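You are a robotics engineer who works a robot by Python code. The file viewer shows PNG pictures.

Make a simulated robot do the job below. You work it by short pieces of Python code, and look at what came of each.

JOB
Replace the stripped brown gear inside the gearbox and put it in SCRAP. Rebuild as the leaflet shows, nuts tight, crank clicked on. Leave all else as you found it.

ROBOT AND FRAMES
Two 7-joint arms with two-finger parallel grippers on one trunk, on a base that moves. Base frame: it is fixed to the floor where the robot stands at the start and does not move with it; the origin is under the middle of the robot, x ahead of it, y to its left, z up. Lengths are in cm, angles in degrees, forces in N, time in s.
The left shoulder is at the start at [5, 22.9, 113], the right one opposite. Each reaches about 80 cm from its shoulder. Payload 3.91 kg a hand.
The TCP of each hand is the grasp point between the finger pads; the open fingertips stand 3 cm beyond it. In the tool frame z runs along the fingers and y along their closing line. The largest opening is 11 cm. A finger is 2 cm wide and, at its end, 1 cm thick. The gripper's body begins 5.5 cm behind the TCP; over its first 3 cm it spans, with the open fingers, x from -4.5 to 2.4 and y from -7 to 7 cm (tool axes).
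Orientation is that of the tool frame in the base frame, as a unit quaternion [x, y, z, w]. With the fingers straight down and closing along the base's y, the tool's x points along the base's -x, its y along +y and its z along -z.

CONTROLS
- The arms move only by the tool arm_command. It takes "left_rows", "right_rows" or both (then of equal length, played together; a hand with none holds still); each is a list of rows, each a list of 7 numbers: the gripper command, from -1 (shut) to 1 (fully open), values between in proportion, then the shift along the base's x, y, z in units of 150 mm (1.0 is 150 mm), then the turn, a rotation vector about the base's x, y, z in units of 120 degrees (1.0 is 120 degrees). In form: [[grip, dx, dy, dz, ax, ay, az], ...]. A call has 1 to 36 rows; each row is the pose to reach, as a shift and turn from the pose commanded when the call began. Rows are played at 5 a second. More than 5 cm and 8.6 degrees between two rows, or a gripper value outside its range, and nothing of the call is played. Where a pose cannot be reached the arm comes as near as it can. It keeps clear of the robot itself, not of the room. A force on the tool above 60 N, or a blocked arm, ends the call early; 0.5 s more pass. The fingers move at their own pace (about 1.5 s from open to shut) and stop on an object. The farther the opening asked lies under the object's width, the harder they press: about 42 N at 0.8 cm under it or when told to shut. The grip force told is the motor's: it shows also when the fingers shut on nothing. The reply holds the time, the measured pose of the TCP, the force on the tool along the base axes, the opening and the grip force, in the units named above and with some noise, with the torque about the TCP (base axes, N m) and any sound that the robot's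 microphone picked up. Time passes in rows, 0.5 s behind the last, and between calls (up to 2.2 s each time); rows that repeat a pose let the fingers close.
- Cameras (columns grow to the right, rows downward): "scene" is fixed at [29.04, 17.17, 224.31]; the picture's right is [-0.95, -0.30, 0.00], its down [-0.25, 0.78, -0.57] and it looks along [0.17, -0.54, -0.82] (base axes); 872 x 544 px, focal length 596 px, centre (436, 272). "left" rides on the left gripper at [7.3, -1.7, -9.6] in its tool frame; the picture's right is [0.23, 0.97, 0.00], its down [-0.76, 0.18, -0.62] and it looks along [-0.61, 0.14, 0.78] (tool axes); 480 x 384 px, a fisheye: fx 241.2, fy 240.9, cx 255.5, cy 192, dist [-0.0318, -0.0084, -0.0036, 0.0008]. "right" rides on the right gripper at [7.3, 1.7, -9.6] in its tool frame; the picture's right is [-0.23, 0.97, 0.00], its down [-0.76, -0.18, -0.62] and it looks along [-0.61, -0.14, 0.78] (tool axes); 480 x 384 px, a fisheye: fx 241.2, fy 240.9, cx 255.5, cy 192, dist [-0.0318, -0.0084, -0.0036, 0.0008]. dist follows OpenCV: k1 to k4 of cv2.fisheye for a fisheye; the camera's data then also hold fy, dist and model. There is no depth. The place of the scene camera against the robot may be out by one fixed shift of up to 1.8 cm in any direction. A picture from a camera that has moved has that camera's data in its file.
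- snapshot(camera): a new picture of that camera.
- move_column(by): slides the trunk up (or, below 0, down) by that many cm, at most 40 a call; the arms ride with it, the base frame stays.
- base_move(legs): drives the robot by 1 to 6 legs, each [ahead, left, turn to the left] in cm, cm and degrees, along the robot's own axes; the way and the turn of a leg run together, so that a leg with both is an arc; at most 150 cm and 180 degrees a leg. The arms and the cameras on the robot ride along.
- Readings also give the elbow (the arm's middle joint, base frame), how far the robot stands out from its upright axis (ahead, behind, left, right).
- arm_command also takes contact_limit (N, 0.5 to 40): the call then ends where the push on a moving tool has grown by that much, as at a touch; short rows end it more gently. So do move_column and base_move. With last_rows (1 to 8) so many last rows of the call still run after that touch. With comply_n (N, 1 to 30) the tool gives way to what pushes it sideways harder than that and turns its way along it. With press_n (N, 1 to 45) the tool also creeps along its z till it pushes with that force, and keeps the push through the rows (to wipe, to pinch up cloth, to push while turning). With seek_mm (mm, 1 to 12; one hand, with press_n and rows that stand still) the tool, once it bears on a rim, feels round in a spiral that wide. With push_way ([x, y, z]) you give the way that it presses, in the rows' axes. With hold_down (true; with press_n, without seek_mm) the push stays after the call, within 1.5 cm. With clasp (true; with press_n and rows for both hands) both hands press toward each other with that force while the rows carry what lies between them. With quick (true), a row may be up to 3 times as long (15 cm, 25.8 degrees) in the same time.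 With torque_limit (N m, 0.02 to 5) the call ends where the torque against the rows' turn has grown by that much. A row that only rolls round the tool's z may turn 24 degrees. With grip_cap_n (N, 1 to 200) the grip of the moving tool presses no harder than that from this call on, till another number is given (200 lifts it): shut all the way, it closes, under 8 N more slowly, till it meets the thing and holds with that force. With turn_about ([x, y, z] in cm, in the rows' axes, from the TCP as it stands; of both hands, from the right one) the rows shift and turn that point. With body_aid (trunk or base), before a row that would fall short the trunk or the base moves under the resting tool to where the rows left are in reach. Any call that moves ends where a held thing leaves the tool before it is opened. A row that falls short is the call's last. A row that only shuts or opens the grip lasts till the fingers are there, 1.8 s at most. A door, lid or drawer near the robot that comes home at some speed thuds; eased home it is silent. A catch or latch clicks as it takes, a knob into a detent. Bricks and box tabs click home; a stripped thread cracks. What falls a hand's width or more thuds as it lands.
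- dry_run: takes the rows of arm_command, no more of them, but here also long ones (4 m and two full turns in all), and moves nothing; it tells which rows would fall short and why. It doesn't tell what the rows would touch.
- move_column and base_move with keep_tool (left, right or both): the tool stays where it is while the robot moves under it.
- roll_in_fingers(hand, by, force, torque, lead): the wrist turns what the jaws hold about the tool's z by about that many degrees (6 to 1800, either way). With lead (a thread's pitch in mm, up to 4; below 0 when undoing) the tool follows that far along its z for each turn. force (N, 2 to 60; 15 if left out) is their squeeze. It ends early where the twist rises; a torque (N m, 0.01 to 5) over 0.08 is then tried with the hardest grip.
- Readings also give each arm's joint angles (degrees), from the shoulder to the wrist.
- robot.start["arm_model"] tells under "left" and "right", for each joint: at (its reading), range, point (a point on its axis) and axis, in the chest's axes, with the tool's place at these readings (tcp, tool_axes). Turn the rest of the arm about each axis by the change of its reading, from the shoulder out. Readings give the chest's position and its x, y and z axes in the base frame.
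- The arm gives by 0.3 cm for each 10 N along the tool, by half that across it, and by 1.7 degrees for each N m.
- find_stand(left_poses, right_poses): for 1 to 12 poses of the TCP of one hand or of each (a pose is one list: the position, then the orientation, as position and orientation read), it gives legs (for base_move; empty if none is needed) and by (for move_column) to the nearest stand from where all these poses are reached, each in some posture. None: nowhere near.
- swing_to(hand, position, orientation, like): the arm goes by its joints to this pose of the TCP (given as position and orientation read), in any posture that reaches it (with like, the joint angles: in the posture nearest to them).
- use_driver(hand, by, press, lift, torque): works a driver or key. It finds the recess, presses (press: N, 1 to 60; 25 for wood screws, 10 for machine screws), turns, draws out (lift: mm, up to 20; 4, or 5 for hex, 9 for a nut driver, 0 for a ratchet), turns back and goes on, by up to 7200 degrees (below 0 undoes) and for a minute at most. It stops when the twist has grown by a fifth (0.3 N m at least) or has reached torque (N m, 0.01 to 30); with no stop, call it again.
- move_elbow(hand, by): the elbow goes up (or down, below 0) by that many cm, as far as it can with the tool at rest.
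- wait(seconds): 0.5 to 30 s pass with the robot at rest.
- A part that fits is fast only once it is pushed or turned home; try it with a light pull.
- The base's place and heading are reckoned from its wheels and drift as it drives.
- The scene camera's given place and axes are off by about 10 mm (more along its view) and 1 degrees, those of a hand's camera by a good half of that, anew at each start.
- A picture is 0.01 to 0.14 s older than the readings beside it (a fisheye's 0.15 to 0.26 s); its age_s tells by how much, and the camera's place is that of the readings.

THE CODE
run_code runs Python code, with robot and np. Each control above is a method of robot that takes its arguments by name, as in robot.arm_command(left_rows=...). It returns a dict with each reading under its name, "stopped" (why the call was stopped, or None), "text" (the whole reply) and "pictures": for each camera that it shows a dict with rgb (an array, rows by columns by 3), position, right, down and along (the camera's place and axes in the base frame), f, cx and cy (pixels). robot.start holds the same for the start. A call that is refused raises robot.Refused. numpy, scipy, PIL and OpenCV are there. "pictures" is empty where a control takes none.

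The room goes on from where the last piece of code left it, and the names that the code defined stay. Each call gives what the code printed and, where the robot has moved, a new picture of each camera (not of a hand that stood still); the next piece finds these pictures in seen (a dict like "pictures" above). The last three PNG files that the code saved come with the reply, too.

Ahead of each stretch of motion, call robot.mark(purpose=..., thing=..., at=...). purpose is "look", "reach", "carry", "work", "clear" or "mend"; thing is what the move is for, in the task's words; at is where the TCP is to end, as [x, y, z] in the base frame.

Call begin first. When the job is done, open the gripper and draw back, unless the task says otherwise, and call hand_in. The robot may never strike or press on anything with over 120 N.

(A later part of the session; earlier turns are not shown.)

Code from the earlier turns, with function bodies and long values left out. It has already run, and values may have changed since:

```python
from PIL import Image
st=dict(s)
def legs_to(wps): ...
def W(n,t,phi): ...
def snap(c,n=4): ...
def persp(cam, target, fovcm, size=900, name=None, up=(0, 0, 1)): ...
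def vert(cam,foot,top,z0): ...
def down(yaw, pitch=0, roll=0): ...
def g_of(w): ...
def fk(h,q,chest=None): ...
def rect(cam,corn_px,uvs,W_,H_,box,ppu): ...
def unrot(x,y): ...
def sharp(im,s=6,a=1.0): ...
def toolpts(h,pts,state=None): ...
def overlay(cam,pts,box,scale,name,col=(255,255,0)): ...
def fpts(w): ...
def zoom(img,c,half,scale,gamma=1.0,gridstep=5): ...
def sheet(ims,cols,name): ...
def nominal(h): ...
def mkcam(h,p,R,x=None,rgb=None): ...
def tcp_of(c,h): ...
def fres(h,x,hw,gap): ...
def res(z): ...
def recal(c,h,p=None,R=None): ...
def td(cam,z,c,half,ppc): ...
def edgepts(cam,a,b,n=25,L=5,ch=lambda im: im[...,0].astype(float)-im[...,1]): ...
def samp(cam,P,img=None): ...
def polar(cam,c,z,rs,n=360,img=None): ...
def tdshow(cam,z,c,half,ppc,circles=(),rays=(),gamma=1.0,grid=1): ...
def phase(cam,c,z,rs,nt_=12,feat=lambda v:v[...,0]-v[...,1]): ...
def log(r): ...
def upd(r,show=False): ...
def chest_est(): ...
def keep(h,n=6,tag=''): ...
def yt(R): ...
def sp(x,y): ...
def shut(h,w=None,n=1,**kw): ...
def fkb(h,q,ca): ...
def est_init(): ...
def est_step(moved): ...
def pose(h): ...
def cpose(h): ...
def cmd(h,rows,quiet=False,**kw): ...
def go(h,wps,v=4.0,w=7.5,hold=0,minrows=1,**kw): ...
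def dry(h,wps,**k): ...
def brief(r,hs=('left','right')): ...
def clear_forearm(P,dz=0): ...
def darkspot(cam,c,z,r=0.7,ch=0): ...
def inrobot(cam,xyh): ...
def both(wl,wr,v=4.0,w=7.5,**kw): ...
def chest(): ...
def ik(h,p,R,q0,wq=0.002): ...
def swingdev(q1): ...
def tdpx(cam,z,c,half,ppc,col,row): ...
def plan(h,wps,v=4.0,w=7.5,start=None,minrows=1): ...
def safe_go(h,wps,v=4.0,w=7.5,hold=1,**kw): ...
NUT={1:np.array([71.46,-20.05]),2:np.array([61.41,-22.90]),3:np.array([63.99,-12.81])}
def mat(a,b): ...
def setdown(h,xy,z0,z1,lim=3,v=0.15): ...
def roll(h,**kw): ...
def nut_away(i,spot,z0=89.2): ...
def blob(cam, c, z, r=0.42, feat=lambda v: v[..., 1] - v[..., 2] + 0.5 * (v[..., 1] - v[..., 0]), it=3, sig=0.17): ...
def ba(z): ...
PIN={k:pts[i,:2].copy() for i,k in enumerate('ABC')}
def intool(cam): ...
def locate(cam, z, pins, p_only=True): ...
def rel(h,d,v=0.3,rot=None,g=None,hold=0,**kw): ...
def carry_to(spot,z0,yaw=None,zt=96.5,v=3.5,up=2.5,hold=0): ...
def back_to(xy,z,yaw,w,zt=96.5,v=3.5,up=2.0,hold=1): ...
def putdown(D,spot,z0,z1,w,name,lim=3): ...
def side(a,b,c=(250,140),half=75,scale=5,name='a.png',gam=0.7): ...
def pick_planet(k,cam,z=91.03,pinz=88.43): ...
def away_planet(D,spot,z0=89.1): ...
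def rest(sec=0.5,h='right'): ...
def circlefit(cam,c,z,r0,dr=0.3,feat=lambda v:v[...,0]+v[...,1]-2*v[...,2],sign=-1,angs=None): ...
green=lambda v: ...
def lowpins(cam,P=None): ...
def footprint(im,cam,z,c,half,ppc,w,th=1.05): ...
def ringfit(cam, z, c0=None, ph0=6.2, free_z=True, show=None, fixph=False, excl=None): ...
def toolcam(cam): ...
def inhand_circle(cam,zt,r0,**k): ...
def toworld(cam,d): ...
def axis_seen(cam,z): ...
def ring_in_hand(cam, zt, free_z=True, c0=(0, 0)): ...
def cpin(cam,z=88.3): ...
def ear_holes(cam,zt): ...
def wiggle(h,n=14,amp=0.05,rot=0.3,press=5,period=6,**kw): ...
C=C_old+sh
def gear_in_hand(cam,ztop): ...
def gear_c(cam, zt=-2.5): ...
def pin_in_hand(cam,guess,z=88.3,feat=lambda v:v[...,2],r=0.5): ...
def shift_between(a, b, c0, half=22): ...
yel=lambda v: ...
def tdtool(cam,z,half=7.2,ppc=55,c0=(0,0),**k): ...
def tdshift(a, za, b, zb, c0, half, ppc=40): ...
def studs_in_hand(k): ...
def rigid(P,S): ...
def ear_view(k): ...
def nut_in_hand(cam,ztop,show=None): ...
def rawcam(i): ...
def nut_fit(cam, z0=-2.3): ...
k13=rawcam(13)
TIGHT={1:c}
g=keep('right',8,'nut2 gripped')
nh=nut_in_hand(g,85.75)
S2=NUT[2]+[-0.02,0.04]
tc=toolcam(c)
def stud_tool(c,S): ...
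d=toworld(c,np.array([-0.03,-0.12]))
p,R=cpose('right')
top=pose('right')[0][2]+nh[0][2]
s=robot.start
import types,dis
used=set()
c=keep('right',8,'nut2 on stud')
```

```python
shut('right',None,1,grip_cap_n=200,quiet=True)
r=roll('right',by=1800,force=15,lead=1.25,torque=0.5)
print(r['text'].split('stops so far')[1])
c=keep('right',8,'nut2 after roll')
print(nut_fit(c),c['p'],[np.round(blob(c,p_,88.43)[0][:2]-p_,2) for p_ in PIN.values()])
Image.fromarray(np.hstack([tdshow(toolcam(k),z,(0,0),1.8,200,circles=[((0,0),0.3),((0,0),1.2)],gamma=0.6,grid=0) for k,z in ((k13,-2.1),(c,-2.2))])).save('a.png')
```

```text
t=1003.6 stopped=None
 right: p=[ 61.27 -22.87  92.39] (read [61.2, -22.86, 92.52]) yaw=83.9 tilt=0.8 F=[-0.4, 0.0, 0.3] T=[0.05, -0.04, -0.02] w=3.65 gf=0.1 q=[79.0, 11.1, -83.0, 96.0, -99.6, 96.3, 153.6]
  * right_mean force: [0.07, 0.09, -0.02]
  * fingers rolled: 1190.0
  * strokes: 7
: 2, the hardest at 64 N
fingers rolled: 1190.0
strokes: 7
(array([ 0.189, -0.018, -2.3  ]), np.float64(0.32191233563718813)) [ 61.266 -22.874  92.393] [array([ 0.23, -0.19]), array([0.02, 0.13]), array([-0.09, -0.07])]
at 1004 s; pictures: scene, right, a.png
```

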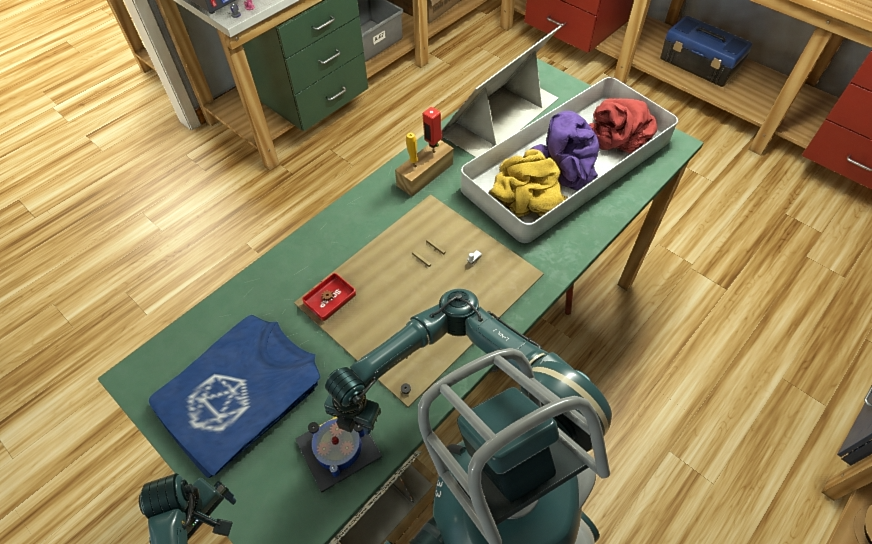

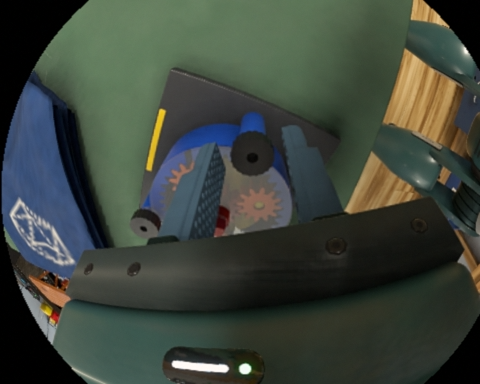

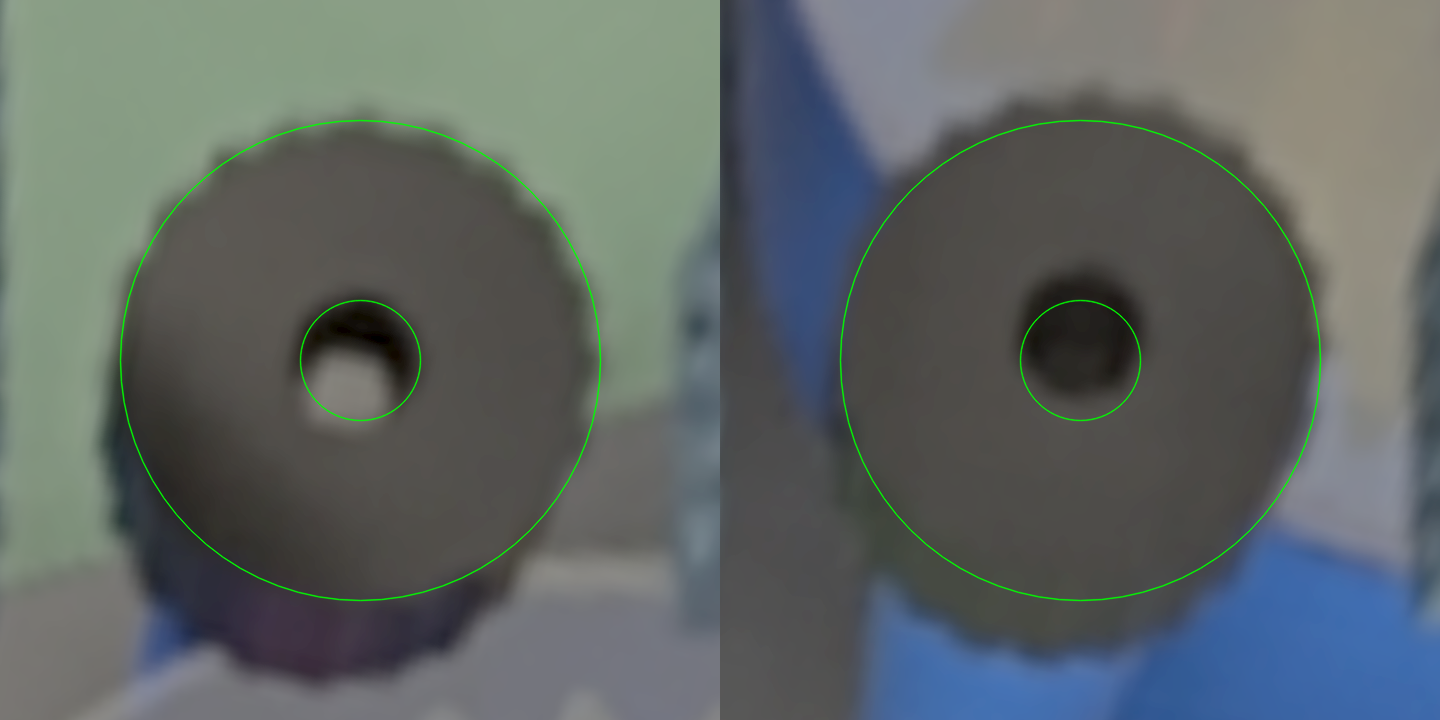

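```python
r=roll('right',by=900,force=15,lead=1.25,torque=0.5)
print(r['text'].split('stops so far')[1])
c=keep('right',8,'nut2 after roll 2')
print(c['p'],[np.round(blob(c,p_,88.43)[0][:2]-p_,2) for p_ in PIN.values()])
Image.fromarray(np.hstack([tdshow(toolcam(k),z,(0,0),1.8,200,circles=[((0,0),0.3),((0,0),1.2)],gamma=0.6,grid=0) for k,z in ((k13,-2.1),(c,-(c['p'][2]-90.08)))])).save('a.png')
Image.fromarray(tdshow(c,88.43,C,8,55,circles=[(p,0.3) for p in PIN.values()]+[(p,0.3) for p in NUT.values()],gamma=0.8)).save('b.png')
```

```text
t=1047.8 stopped=it turns too hard, or the strokes slip, at about 0.32 N m
 right: p=[ 61.22 -22.81  92.26] (read [61.27, -22.8, 92.28]) yaw=130.1 tilt=1.1 F=[0.0, -0.1, 1.1] T=[0.02, 0.01, -0.01] w=3.75 gf=0.1 q=[80.5, 11.6, -84.9, 96.2, -97.9, 93.9, 107.6]
  * right_mean force: [-0.1, -0.28, -0.04]
  * fingers rolled: 274.0
  * strokes: 5
: 2, the hardest at 64 N
fingers rolled: 274.0
strokes: 5
stopped: it turns too hard, or the strokes slip, at about 0.32 N m
[ 61.222 -22.811  92.26 ] [array([-0.12, -0.05]), array([-0.06, -0.02]), array([-0.28, -0.24])]
at 1048 s; pictures: scene, right, a.png, b.png
```

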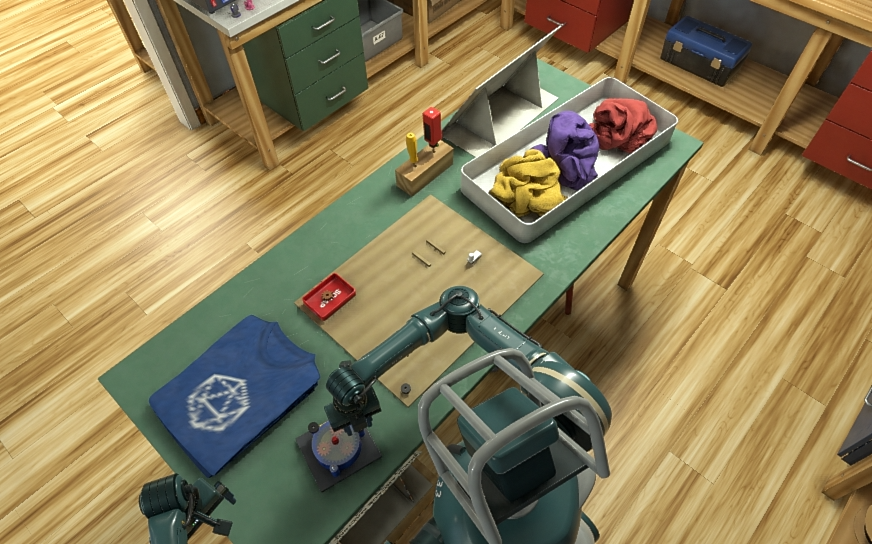

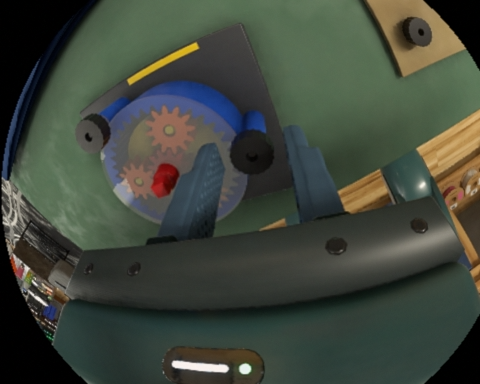

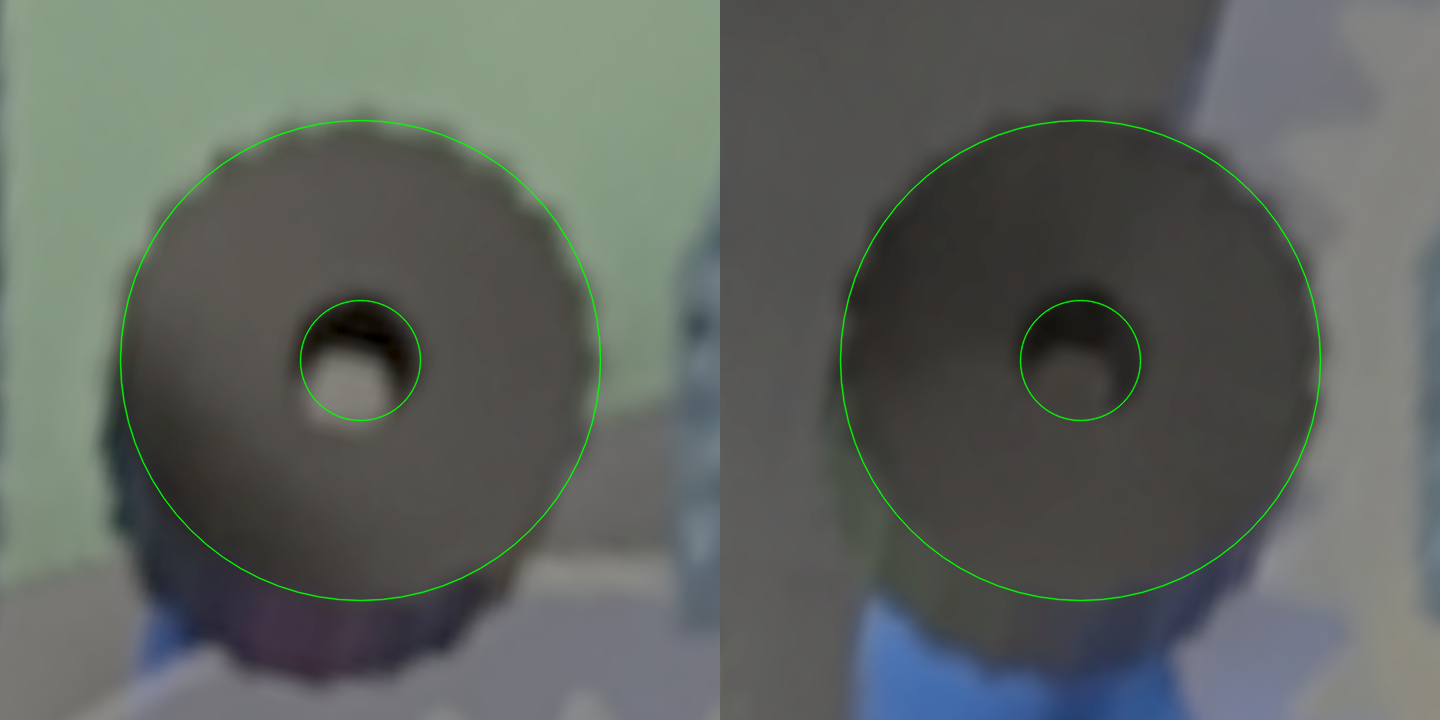

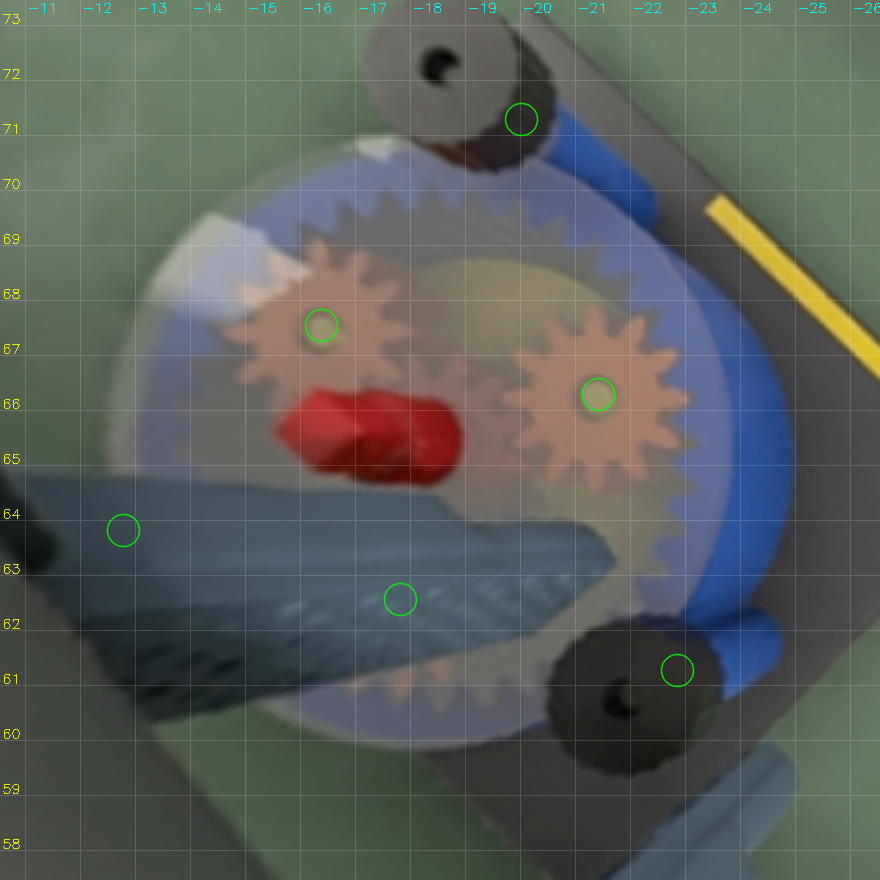

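```python
k0=c
p,R=pose('right'); d=toworld(c,np.array([0.06,-0.02])); y0=yt(R)[0]
robot.mark(purpose='work',thing='nut',at=[*(p[:2]+d),p[2]])
r=go('right',[([*(p[:2]+d),p[2]-0.05],down(y0),None),(None,None,-1.0)],v=0.1,hold=3)
k1=keep('right',8,'nut2 regripped')
r=go('right',[(None,down(y0-36),None)],w=2.0,torque_limit=0.5)
k2_=keep('right',8,'nut2 last turn')
print([l for l in r['text'].split('\n') if 'sound' in l or 'stopped' in l or 'torque' in l])
Image.fromarray(np.hstack([tdshow(k,90.08,S2,1.8,140,circles=[(S2,1.2)],rays=[(S2,a,1.25,1.7) for a in range(0,360,30)],gamma=0.6,grid=0) for k in (k0,k1,k2_)])).save('a.png')
print([np.round(blob(k2_,p_,88.43)[0][:2]-p_,2) for p_ in PIN.values()])
```

```text
t=1048.7 stopped=None
 right: p=[ 61.17 -22.78  92.35] (read [61.26, -22.72, 92.44]) yaw=130.1 tilt=0.3 F=[-0.2, -0.9, 2.5] T=[-0.01, 0.07, 0.01] w=2.33 gf=42.2 q=[80.7, 11.7, -85.2, 97.1, -98.8, 93.7, 108.4]
  * right_mean force: [-0.3, -0.4, 2.29]
  est-cmd [-0.03 -0.03  0.14]
t=1055.2 stopped=None
 right: p=[ 61.23 -22.74  92.32] (read [61.31, -22.71, 92.43]) yaw=94.5 tilt=0.3 F=[0.1, -0.3, 0.2] T=[-0.01, -0.02, 0.32] w=2.33 gf=41.9 q=[79.3, 11.3, -83.6, 96.9, -100.2, 95.4, 143.8]
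  est-cmd [0.03 0.01 0.11]
['left_torque: [0.02, 0.0, -0.04]', 'right_torque: [-0.01, -0.02, 0.32]']
[array([-0.17,  0.08]), array([0.  , 0.01]), array([-0.02,  0.  ])]
at 1055 s; pictures: scene, right, a.png
```

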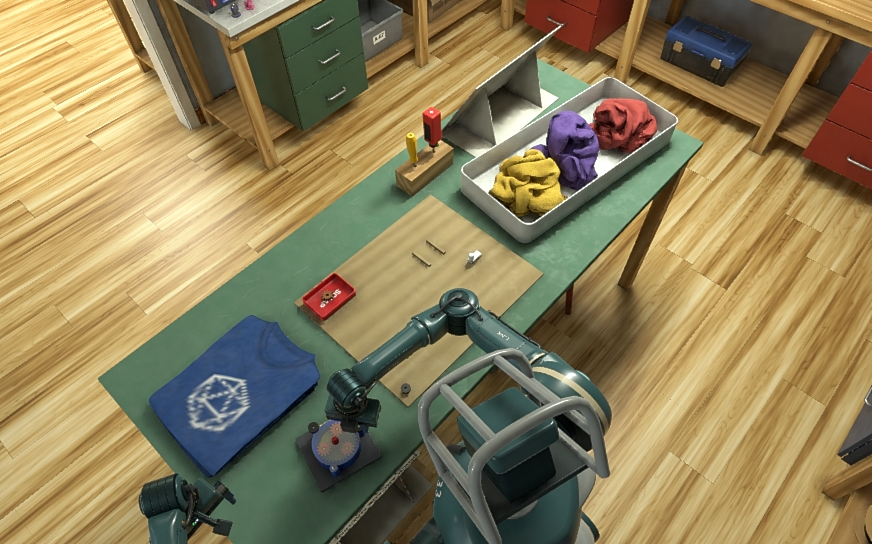

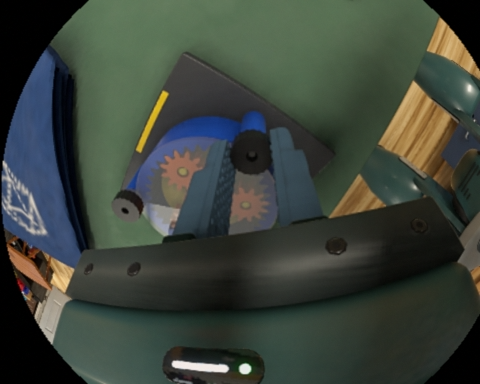

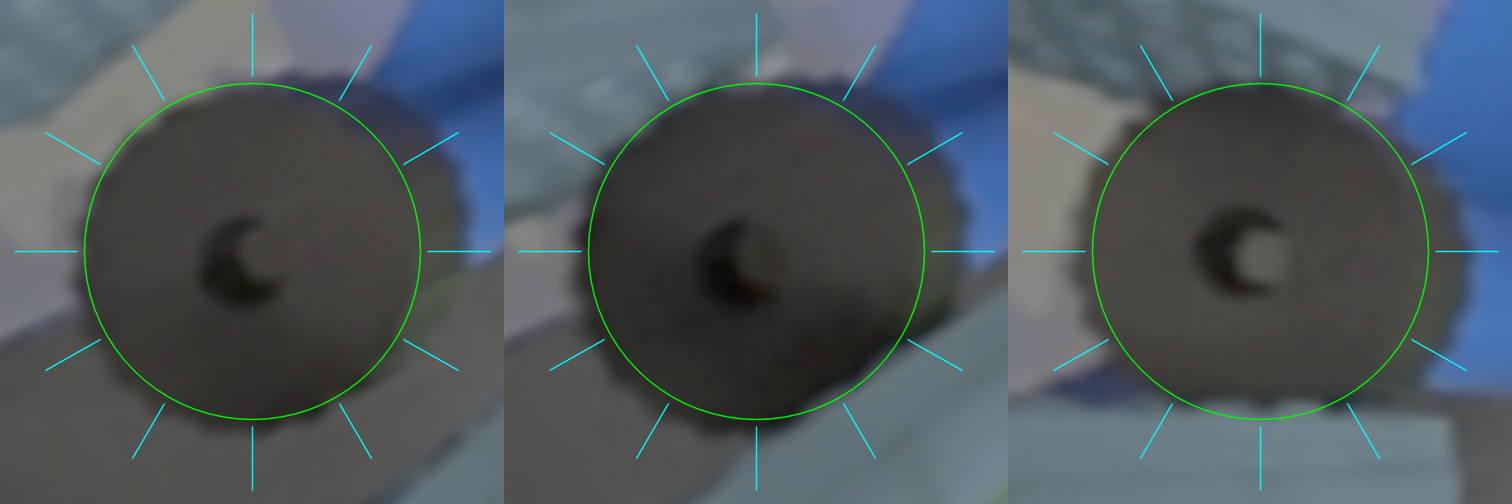

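```python
ka=keep('right',24,'nut2 last turn avg')
def unwrap_nut(k,ztop=90.1,zs=None):
    tc=toolcam(k); zt=-(k['p'][2]-ztop)
    P,_=darkspot(tc,(0,0),zt,r=0.55,ch=2)
    return tc,zt
ims=[]
for k in (k0,k1,ka):
    tc=toolcam(k); ims.append(tdshow(tc,-(k['p'][2]-90.1),(0,0),1.8,140,gamma=0.55,grid=0,rays=[((0,0),a,1.5,1.75) for a in range(0,360,15)]))
Image.fromarray(np.hstack(ims)).save('a.png')
def knurl(k,zt,c0,a0,a1,rs=np.arange(1.12,1.3,0.02)):
    v,a=polar(toolcam(k),c0,zt,rs,720); f=v.mean(-1).mean(0); a=np.degrees(a); a=(a+180)%360-180
    i=np.argsort(a); a=a[i]; f=f[i]
    from scipy.ndimage import gaussian_filter1d as gf
    f=gf(f,1.5,mode='wrap')-gf(f,14,mode='wrap'); m=(a>=a0)&(a<=a1); w=np.hanning(m.sum())
    return {n:(round(float(abs((f[m]*w*np.exp(1j*n*np.radians(a[m]))).sum()/w.sum())),2),round(float(np.degrees(np.angle((f[m]*w*np.exp(1j*n*np.radians(a[m]))).sum()))/n),1)) for n in (16,18,20,22,24,26,28)}
for k in (k0,k1,ka,g):
    zt=-(k['p'][2]-(90.1 if k is not g else 85.75))
    print(round(yt(k['R'])[0],1),knurl(k,zt,(0.03,0),-50,50))
```

```text
130.1 {16: (0.88, -7.7), 18: (1.24, -7.9), 20: (1.21, -7.7), 22: (0.72, -7.6), 24: (0.1, 6.7), 26: (0.3, -0.3), 28: (0.36, -1.1)}
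130.1 {16: (0.73, -10.0), 18: (1.31, -9.4), 20: (1.42, -8.8), 22: (0.98, 7.7), 24: (0.42, 5.6), 26: (0.23, 2.4), 28: (0.08, -0.2)}
94.5 {16: (1.02, 10.5), 18: (1.85, -9.7), 20: (2.33, -8.2), 22: (1.97, -7.0), 24: (1.03, -5.8), 26: (0.41, -2.7), 28: (0.58, -0.7)}
-60.1 {16: (0.94, 5.8), 18: (1.48, 5.3), 20: (1.63, 4.6), 22: (1.32, 3.8), 24: (0.88, 2.7), 26: (0.56, 1.6), 28: (0.35, 0.9)}
at 1055 s; pictures: a.png
```

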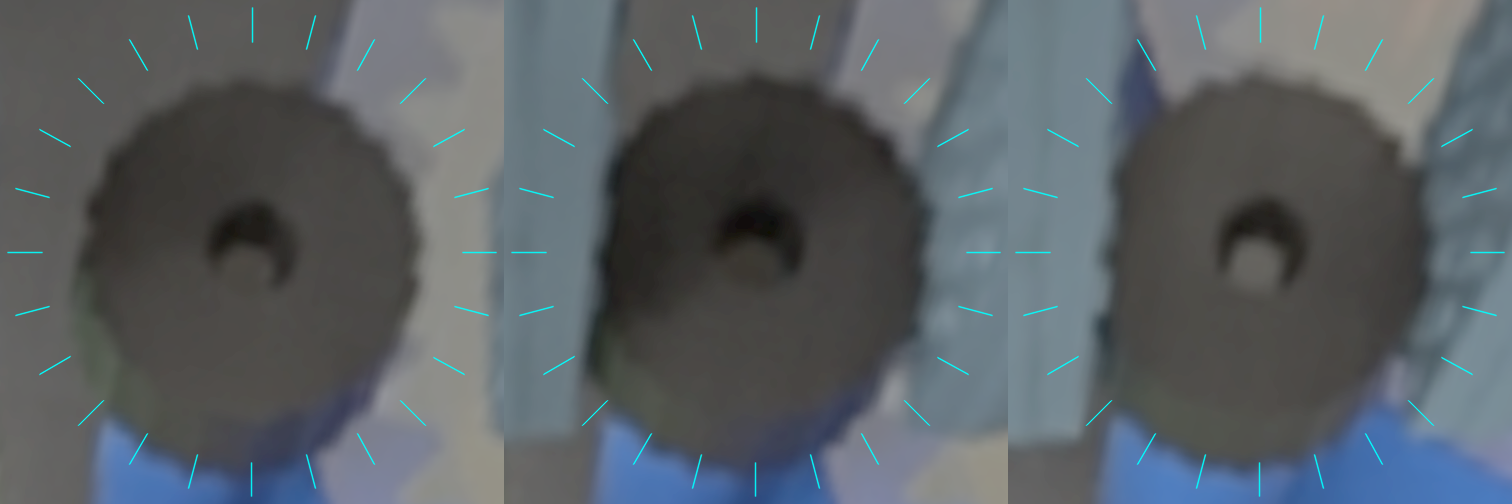

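```python
r=go('right',[(None,down(y0-45),None)],w=2.0,torque_limit=0.25,hold=2)
kb=keep('right',24,'nut2 +9')
print([l for l in r['text'].split('\n') if 'sound' in l or 'stopped' in l or 'torque' in l])
print(round(yt(kb['R'])[0],1),knurl(kb,-(kb['p'][2]-90.1),(0.03,0),-50,50))
Image.fromarray(np.hstack([tdshow(toolcam(k),-(k['p'][2]-90.1),(0,0),1.8,200,gamma=0.55,grid=0,rays=[((0,0),a,1.5,1.75) for a in range(0,360,18)]) for k in (ka,kb)])).save('a.png')
```

```text
t=1056.7 stopped=stopped in row 4 (right hand): the torque grew by the amount asked; the commanded pose is now the measured one
 right: p=[ 61.24 -22.71  92.3 ] (read [61.31, -22.67, 92.43]) yaw=89.2 tilt=0.2 F=[-1.1, 0.1, 0.2] T=[-0.11, -0.24, -0.03] w=2.35 gf=41.6 q=[79.0, 11.2, -83.3, 96.8, -100.4, 95.7, 149.0]
['left_torque: [-0.01, 0.02, 0.01]', 'right_torque: [-0.11, -0.24, -0.03]', 'stopped in row 4 (right hand): the torque grew by the amount asked; the commanded pose is now the measured one']
89.2 {16: (1.62, -4.7), 18: (2.9, -3.3), 20: (3.48, -2.7), 22: (2.88, -2.5), 24: (1.64, -2.4), 26: (0.61, -2.5), 28: (0.21, -2.5)}
at 1057 s; pictures: scene, right, a.png
```

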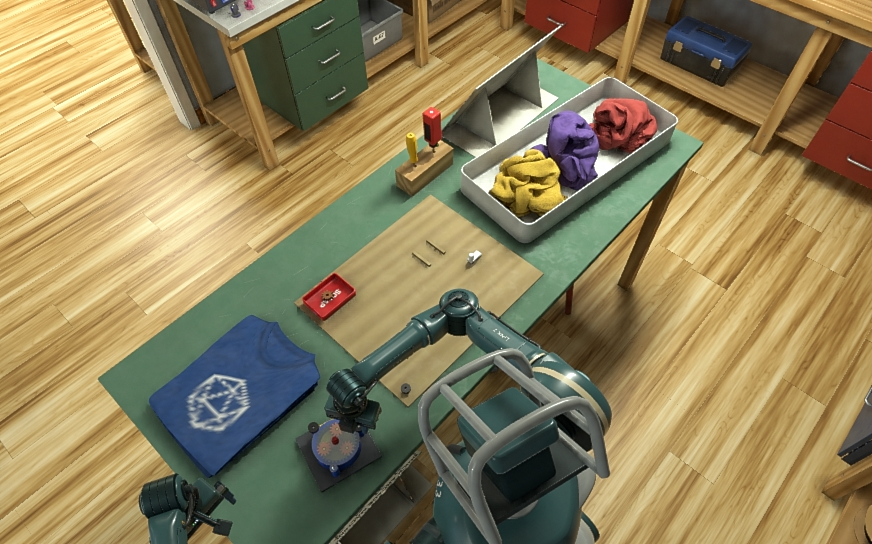

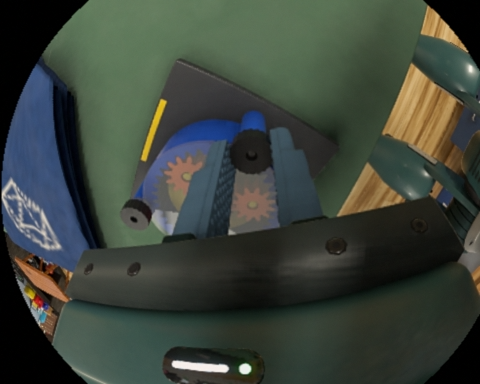

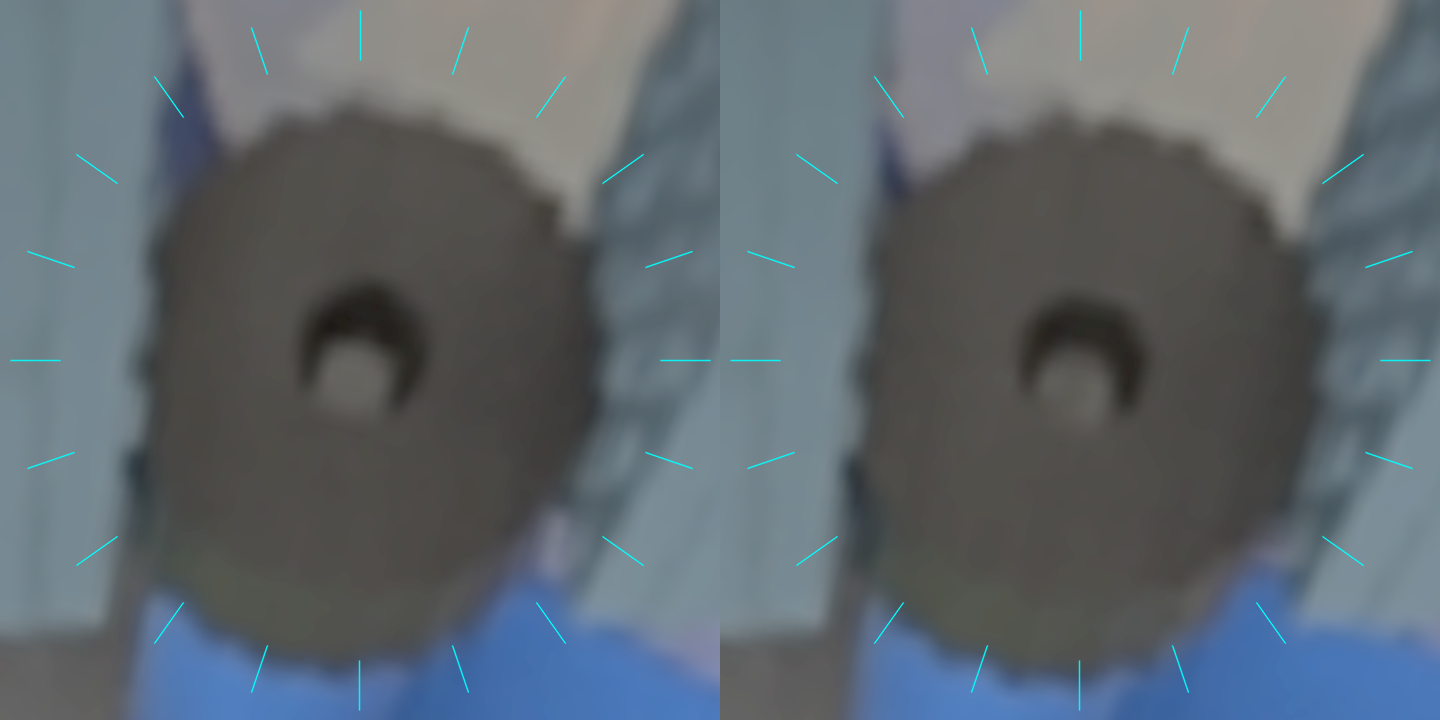

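```python
TIGHT[2]=kb
p,R=pose('right')
robot.mark(purpose='clear',thing='nut',at=[*p[:2],p[2]+2])
shut('right',3.8,1,quiet=True)
robot.mark(purpose='reach',thing='nut',at=[54.29,-36.36,88.0])
r=back_to(np.array([54.29,-36.36]),88.02,-128,3.8,up=2.0,hold=3)
c=keep('right',8,'nut3 before grip')
print(nut_in_hand(c,85.75,'a.png'))
```

```text
t=1063.1 stopped=None
 right: p=[ 54.28 -36.4   87.94] (read [54.34, -36.43, 88.09]) yaw=-127.7 tilt=0.2 F=[-0.4, -0.4, -0.6] T=[0.03, 0.0, -0.02] w=3.84 gf=0.1 q=[74.8, 39.2, -86.1, 112.6, -102.9, 89.1, -5.4]
  * right_mean force: [0.25, -0.13, -0.37]
  est-cmd [-0.01 -0.04 -0.08]
(array([-0.04 , -0.075, -2.194]), np.float64(0.31))
at 1063 s; pictures: scene, right, a.png
```

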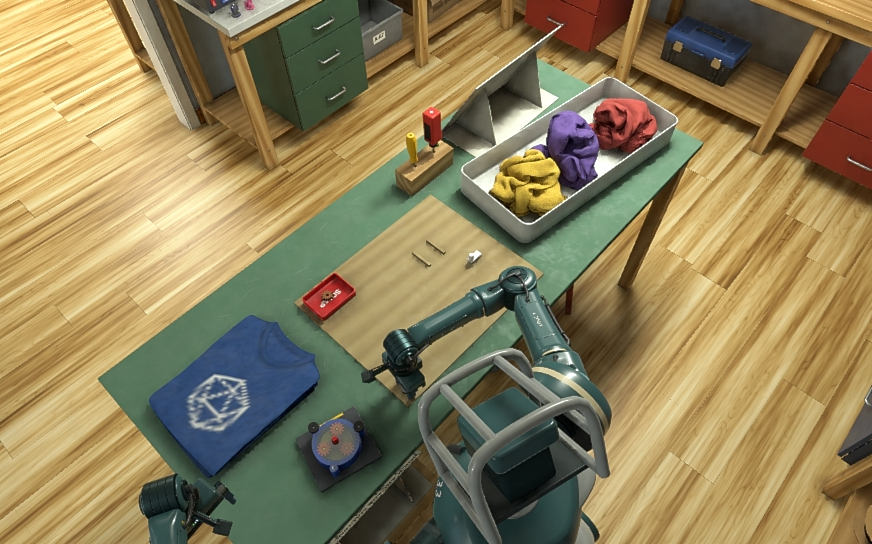

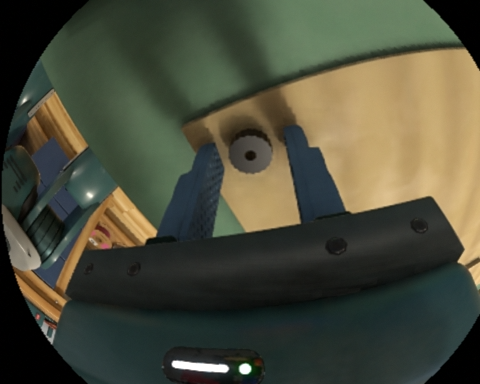

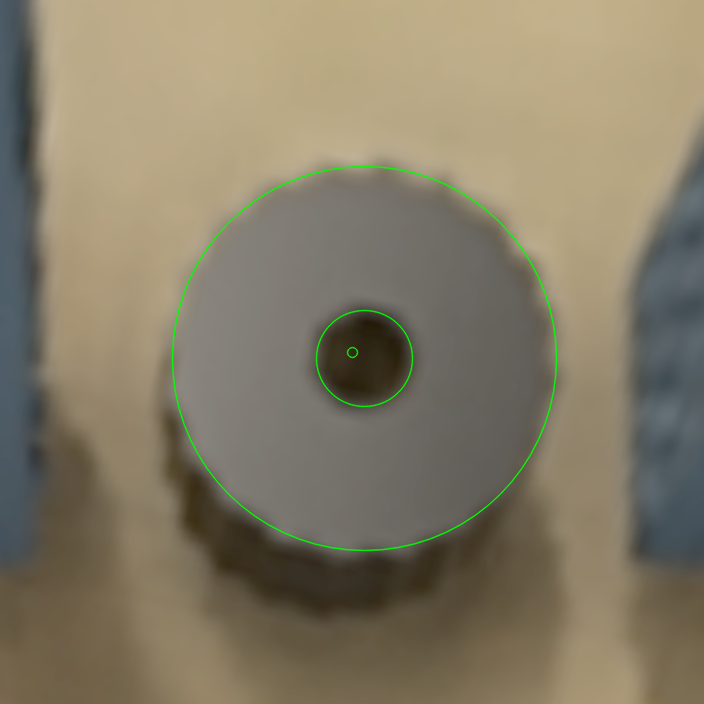

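```python
nh0=nut_in_hand(c,85.75)
r=shut('right',None,2,grip_cap_n=20)
g=keep('right',8,'nut3 gripped')
nh=nut_in_hand(g,85.75); print(nh)
assert 2.2<st['right_width']<2.45
S3=NUT[3]+[-0.04,0.01]
robot.mark(purpose='carry',thing='nut',at=[*S3,92.9])
yaw=15; y_=np.radians(yaw); Rz=np.array([[np.cos(y_),-np.sin(y_)],[np.sin(y_),np.cos(y_)]])
r=carry_to(S3-Rz@np.array([nh0[0][0],0])+[0.04,-0.06],93.7,yaw=yaw,zt=97.5,hold=3)
c=keep('right',8,'nut3 over stud')
Image.fromarray(tdshow(c,88.43,C+[-1,1],8,55,circles=[(p,0.3) for p in PIN.values()]+[(p,0.85) for p in NUT.values()],gamma=0.8)).save('a.png')
print([np.round(blob(c,p_,88.43)[0][:2]-p_,2) for p_ in PIN.values()])
print(nut_in_hand(c,c['p'][2]+nh[0][2]))
tc=toolcam(c); sv=stud_tool(c,S3); print(sv)
Image.fromarray(np.hstack([tdshow(tc,-(c['p'][2]-z),(0,0),1.6,200,circles=[(sv,0.83),(sv,0.03)],gamma=0.7,grid=0.5) for z in (88.55,85.0)])).save('b.png')
```

```text
t=1064.7 stopped=None
 right: p=[ 54.28 -36.4   87.94] (read [54.35, -36.42, 88.11]) yaw=-127.7 tilt=0.2 F=[0.3, -1.2, -0.2] T=[0.03, 0.02, 0.01] w=2.38 gf=20.4 q=[74.8, 39.2, -86.1, 112.6, -102.9, 89.1, -5.4]
  * right_mean force: [-0.14, -0.16, 0.09]
  est-cmd [-0.01 -0.04 -0.08]
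(array([-0.03 ,  0.004, -2.194]), np.float64(0.308))
t=1070.6 stopped=None
 right: p=[ 63.83 -12.86  93.84] (read [63.86, -12.9, 93.87]) yaw=15.1 tilt=0.3 F=[0.0, 0.1, -0.2] T=[0.02, 0.0, -0.03] w=2.38 gf=20.5 q=[84.7, -6.5, -88.0, 82.5, -95.8, 91.8, -132.5]
  * right_mean force: [0.09, -0.31, -0.3]
  est-cmd [-0.03 -0.05  0.14]
[array([0.11, 0.12]), array([ 0.01, -0.01]), array([-0.01, -0.05])]
(array([-0.03 , -0.017, -2.194]), np.float64(0.315))
[-0.019  0.106]
at 1071 s; pictures: scene, right, a.png, b.png
```

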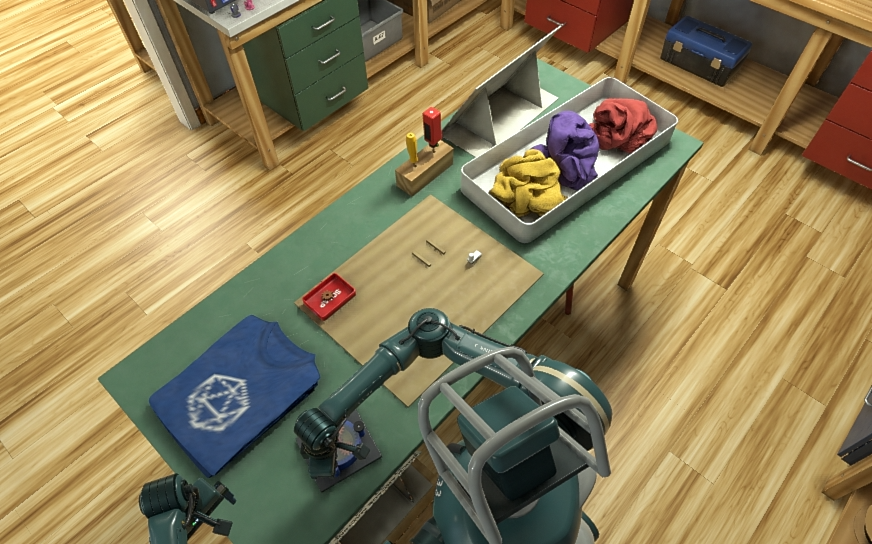

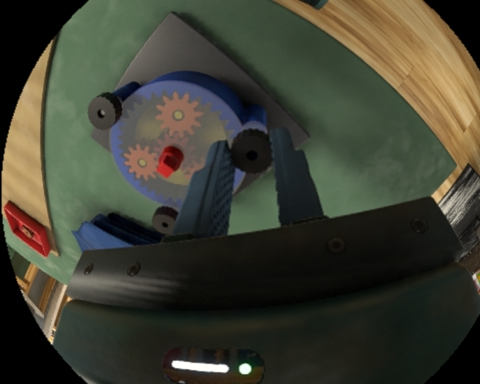

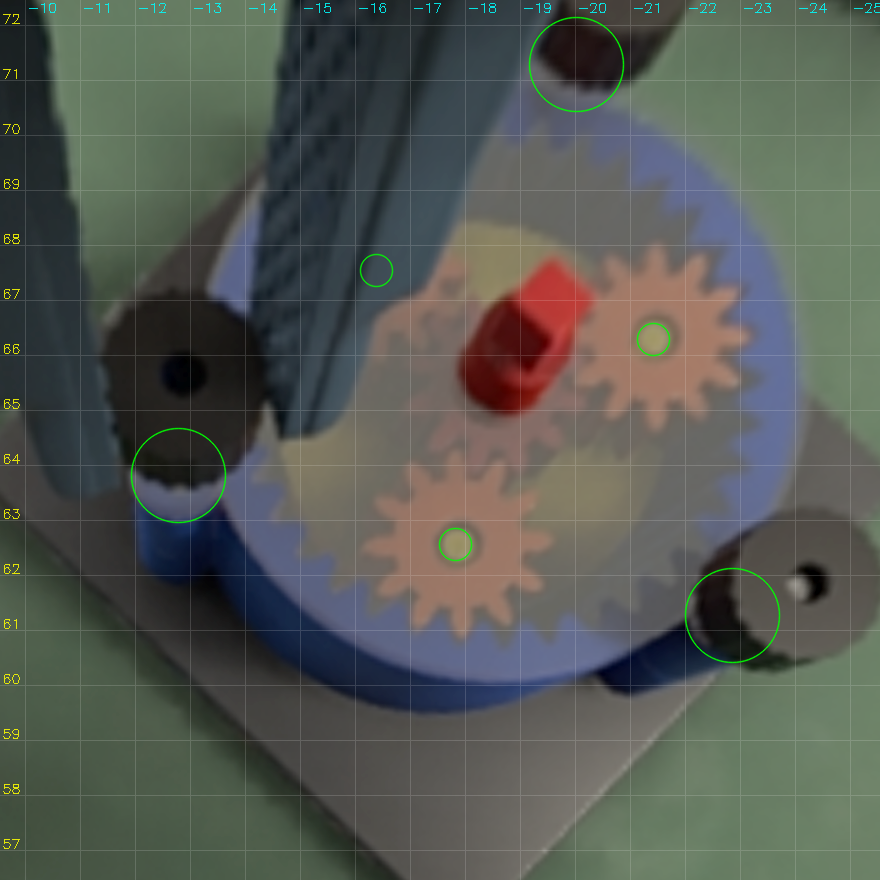

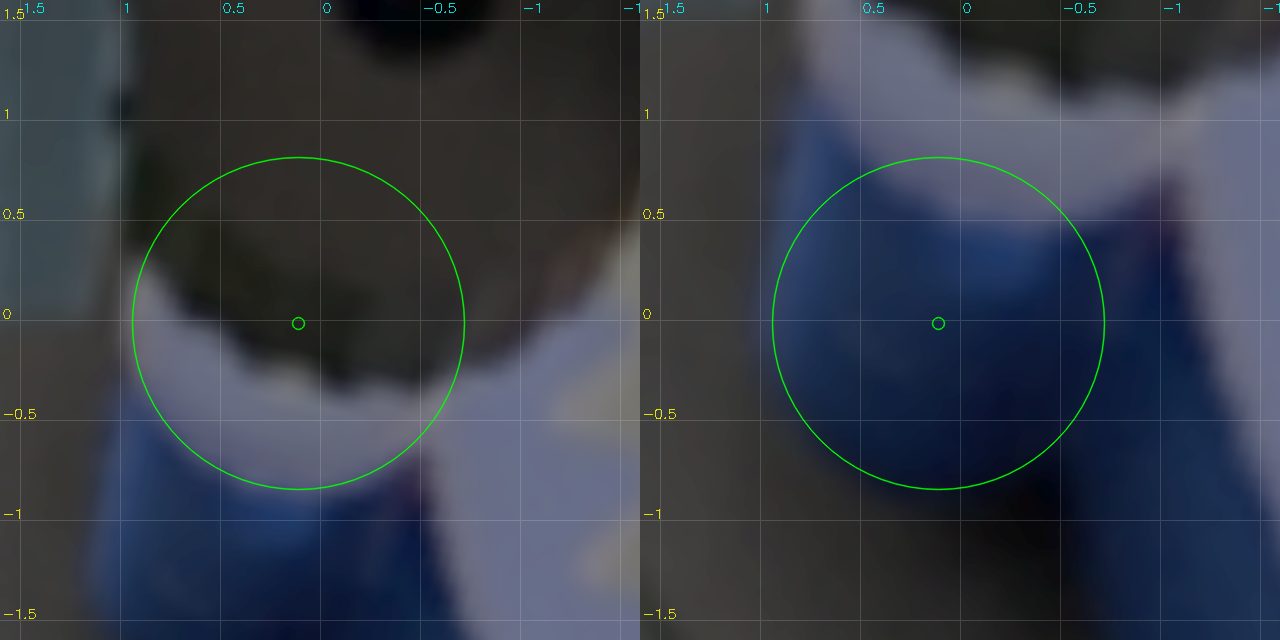

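```python
d=toworld(c,np.array([-0.01,0.10]))
p,R=cpose('right')
r=go('right',[([p[0]+d[0],p[1]+d[1],93.45],None,None),([p[0]+d[0],p[1]+d[1],92.4],None,None)],v=0.12,contact_limit=3)
top=pose('right')[0][2]+nh[0][2]; print('nut top',top)
robot.mark(purpose='work',thing='nut',at=[*S3,92.3])
if top>90.85:
    r=wiggle('right',n=10,amp=0.07,rot=0.0,press=3)
c=keep('right',8,'nut3 on stud')
print('nut top',c['p'][2]+nh[0][2],[np.round(blob(c,p_,88.43)[0][:2]-p_,2) for p_ in PIN.values()])
print(nut_in_hand(c,c['p'][2]+nh[0][2]))
Image.fromarray(zoom(c['rgb'],(250,130),60,7,0.6,0)).save('a.png')
```

```text
t=1073.0 stopped=stopped in row 9 (right hand): the force on the tool changed by as much as was asked; the commanded pose now lies on the row's line, as far along as the tool got
 right: p=[ 63.73 -12.71  92.95] (read [63.85, -12.74, 93.0]) yaw=15.1 tilt=0.2 F=[-0.4, -0.1, 0.7] T=[0.0, -0.02, -0.02] w=2.37 gf=19.6 q=[83.9, -6.7, -88.8, 82.4, -96.5, 91.1, -132.4]
nut top 90.75725332129768
nut top 90.75725332129768 [array([0.25, 0.26]), array([0.01, 0.04]), array([-0.04,  0.01])]
(array([-0.024,  0.008, -2.194]), np.float64(0.32))
at 1073 s; pictures: scene, right, a.png
```

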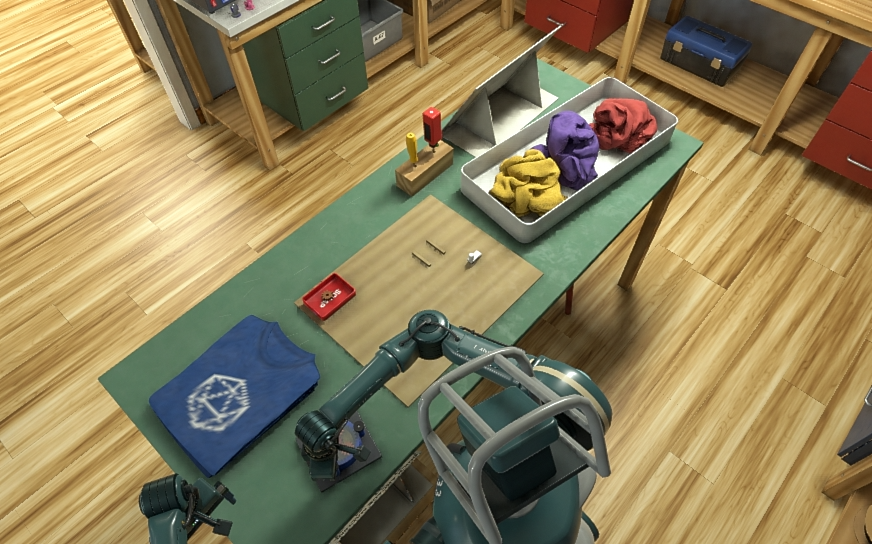

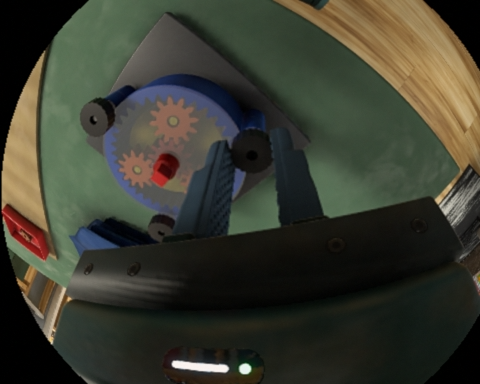

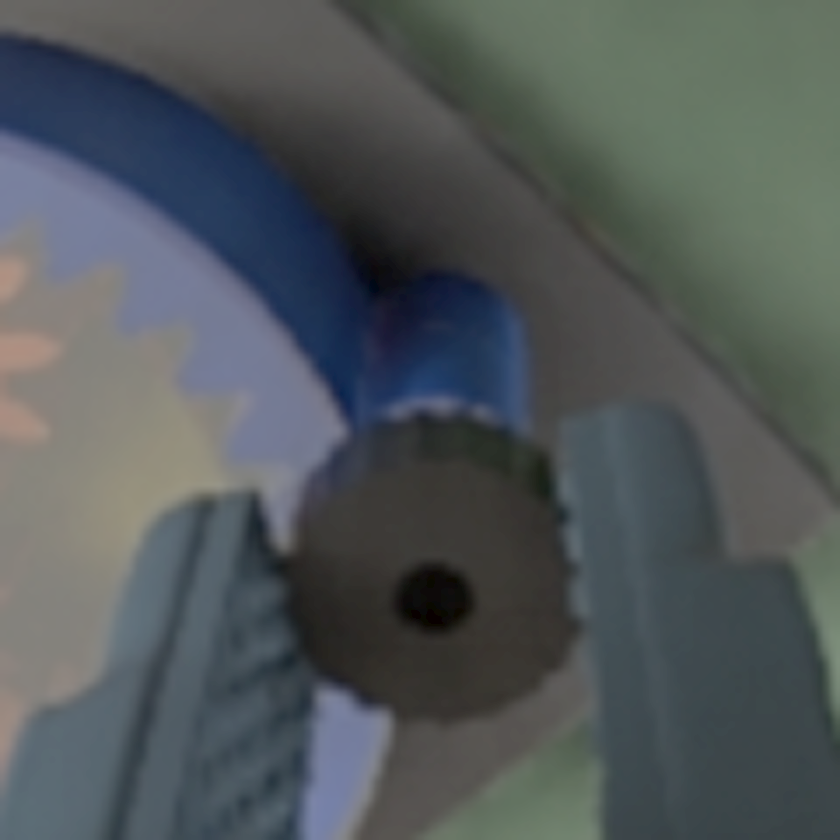

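```python
shut('right',None,1,grip_cap_n=200,quiet=True)
r=roll('right',by=1800,force=15,lead=1.25,torque=0.5)
print(r['text'].split('stops so far')[1])
c=keep('right',8,'nut3 after roll')
print(nut_fit(c),c['p'],[np.round(blob(c,p_,88.43)[0][:2]-p_,2) for p_ in PIN.values()])
Image.fromarray(np.hstack([tdshow(toolcam(k),z,(0,0),1.8,200,circles=[((0,0),0.3),((0,0),1.2)],gamma=0.6,grid=0) for k,z in ((k13,-2.1),(c,-2.2))])).save('a.png')
```

```text
t=1133.6 stopped=None
 right: p=[ 63.76 -12.79  92.47] (read [63.67, -12.74, 92.48]) yaw=84.4 tilt=0.3 F=[-0.2, 0.5, -0.4] T=[0.03, 0.02, -0.02] w=3.79 gf=0.1 q=[85.7, -6.5, -92.3, 82.3, -94.1, 87.4, 158.3]
  * right_mean force: [0.2, 0.21, 0.05]
  * fingers rolled: 1190.0
  * strokes: 7
: 2, the hardest at 64 N
fingers rolled: 1190.0
strokes: 7
(array([ 0.113, -0.026, -2.3  ]), np.float64(0.27430807555982556)) [ 63.761 -12.785  92.474] [array([-0.07, -0.04]), array([-0.02, -0.02]), array([-0.05, -0.07])]
at 1134 s; pictures: scene, right, a.png
```

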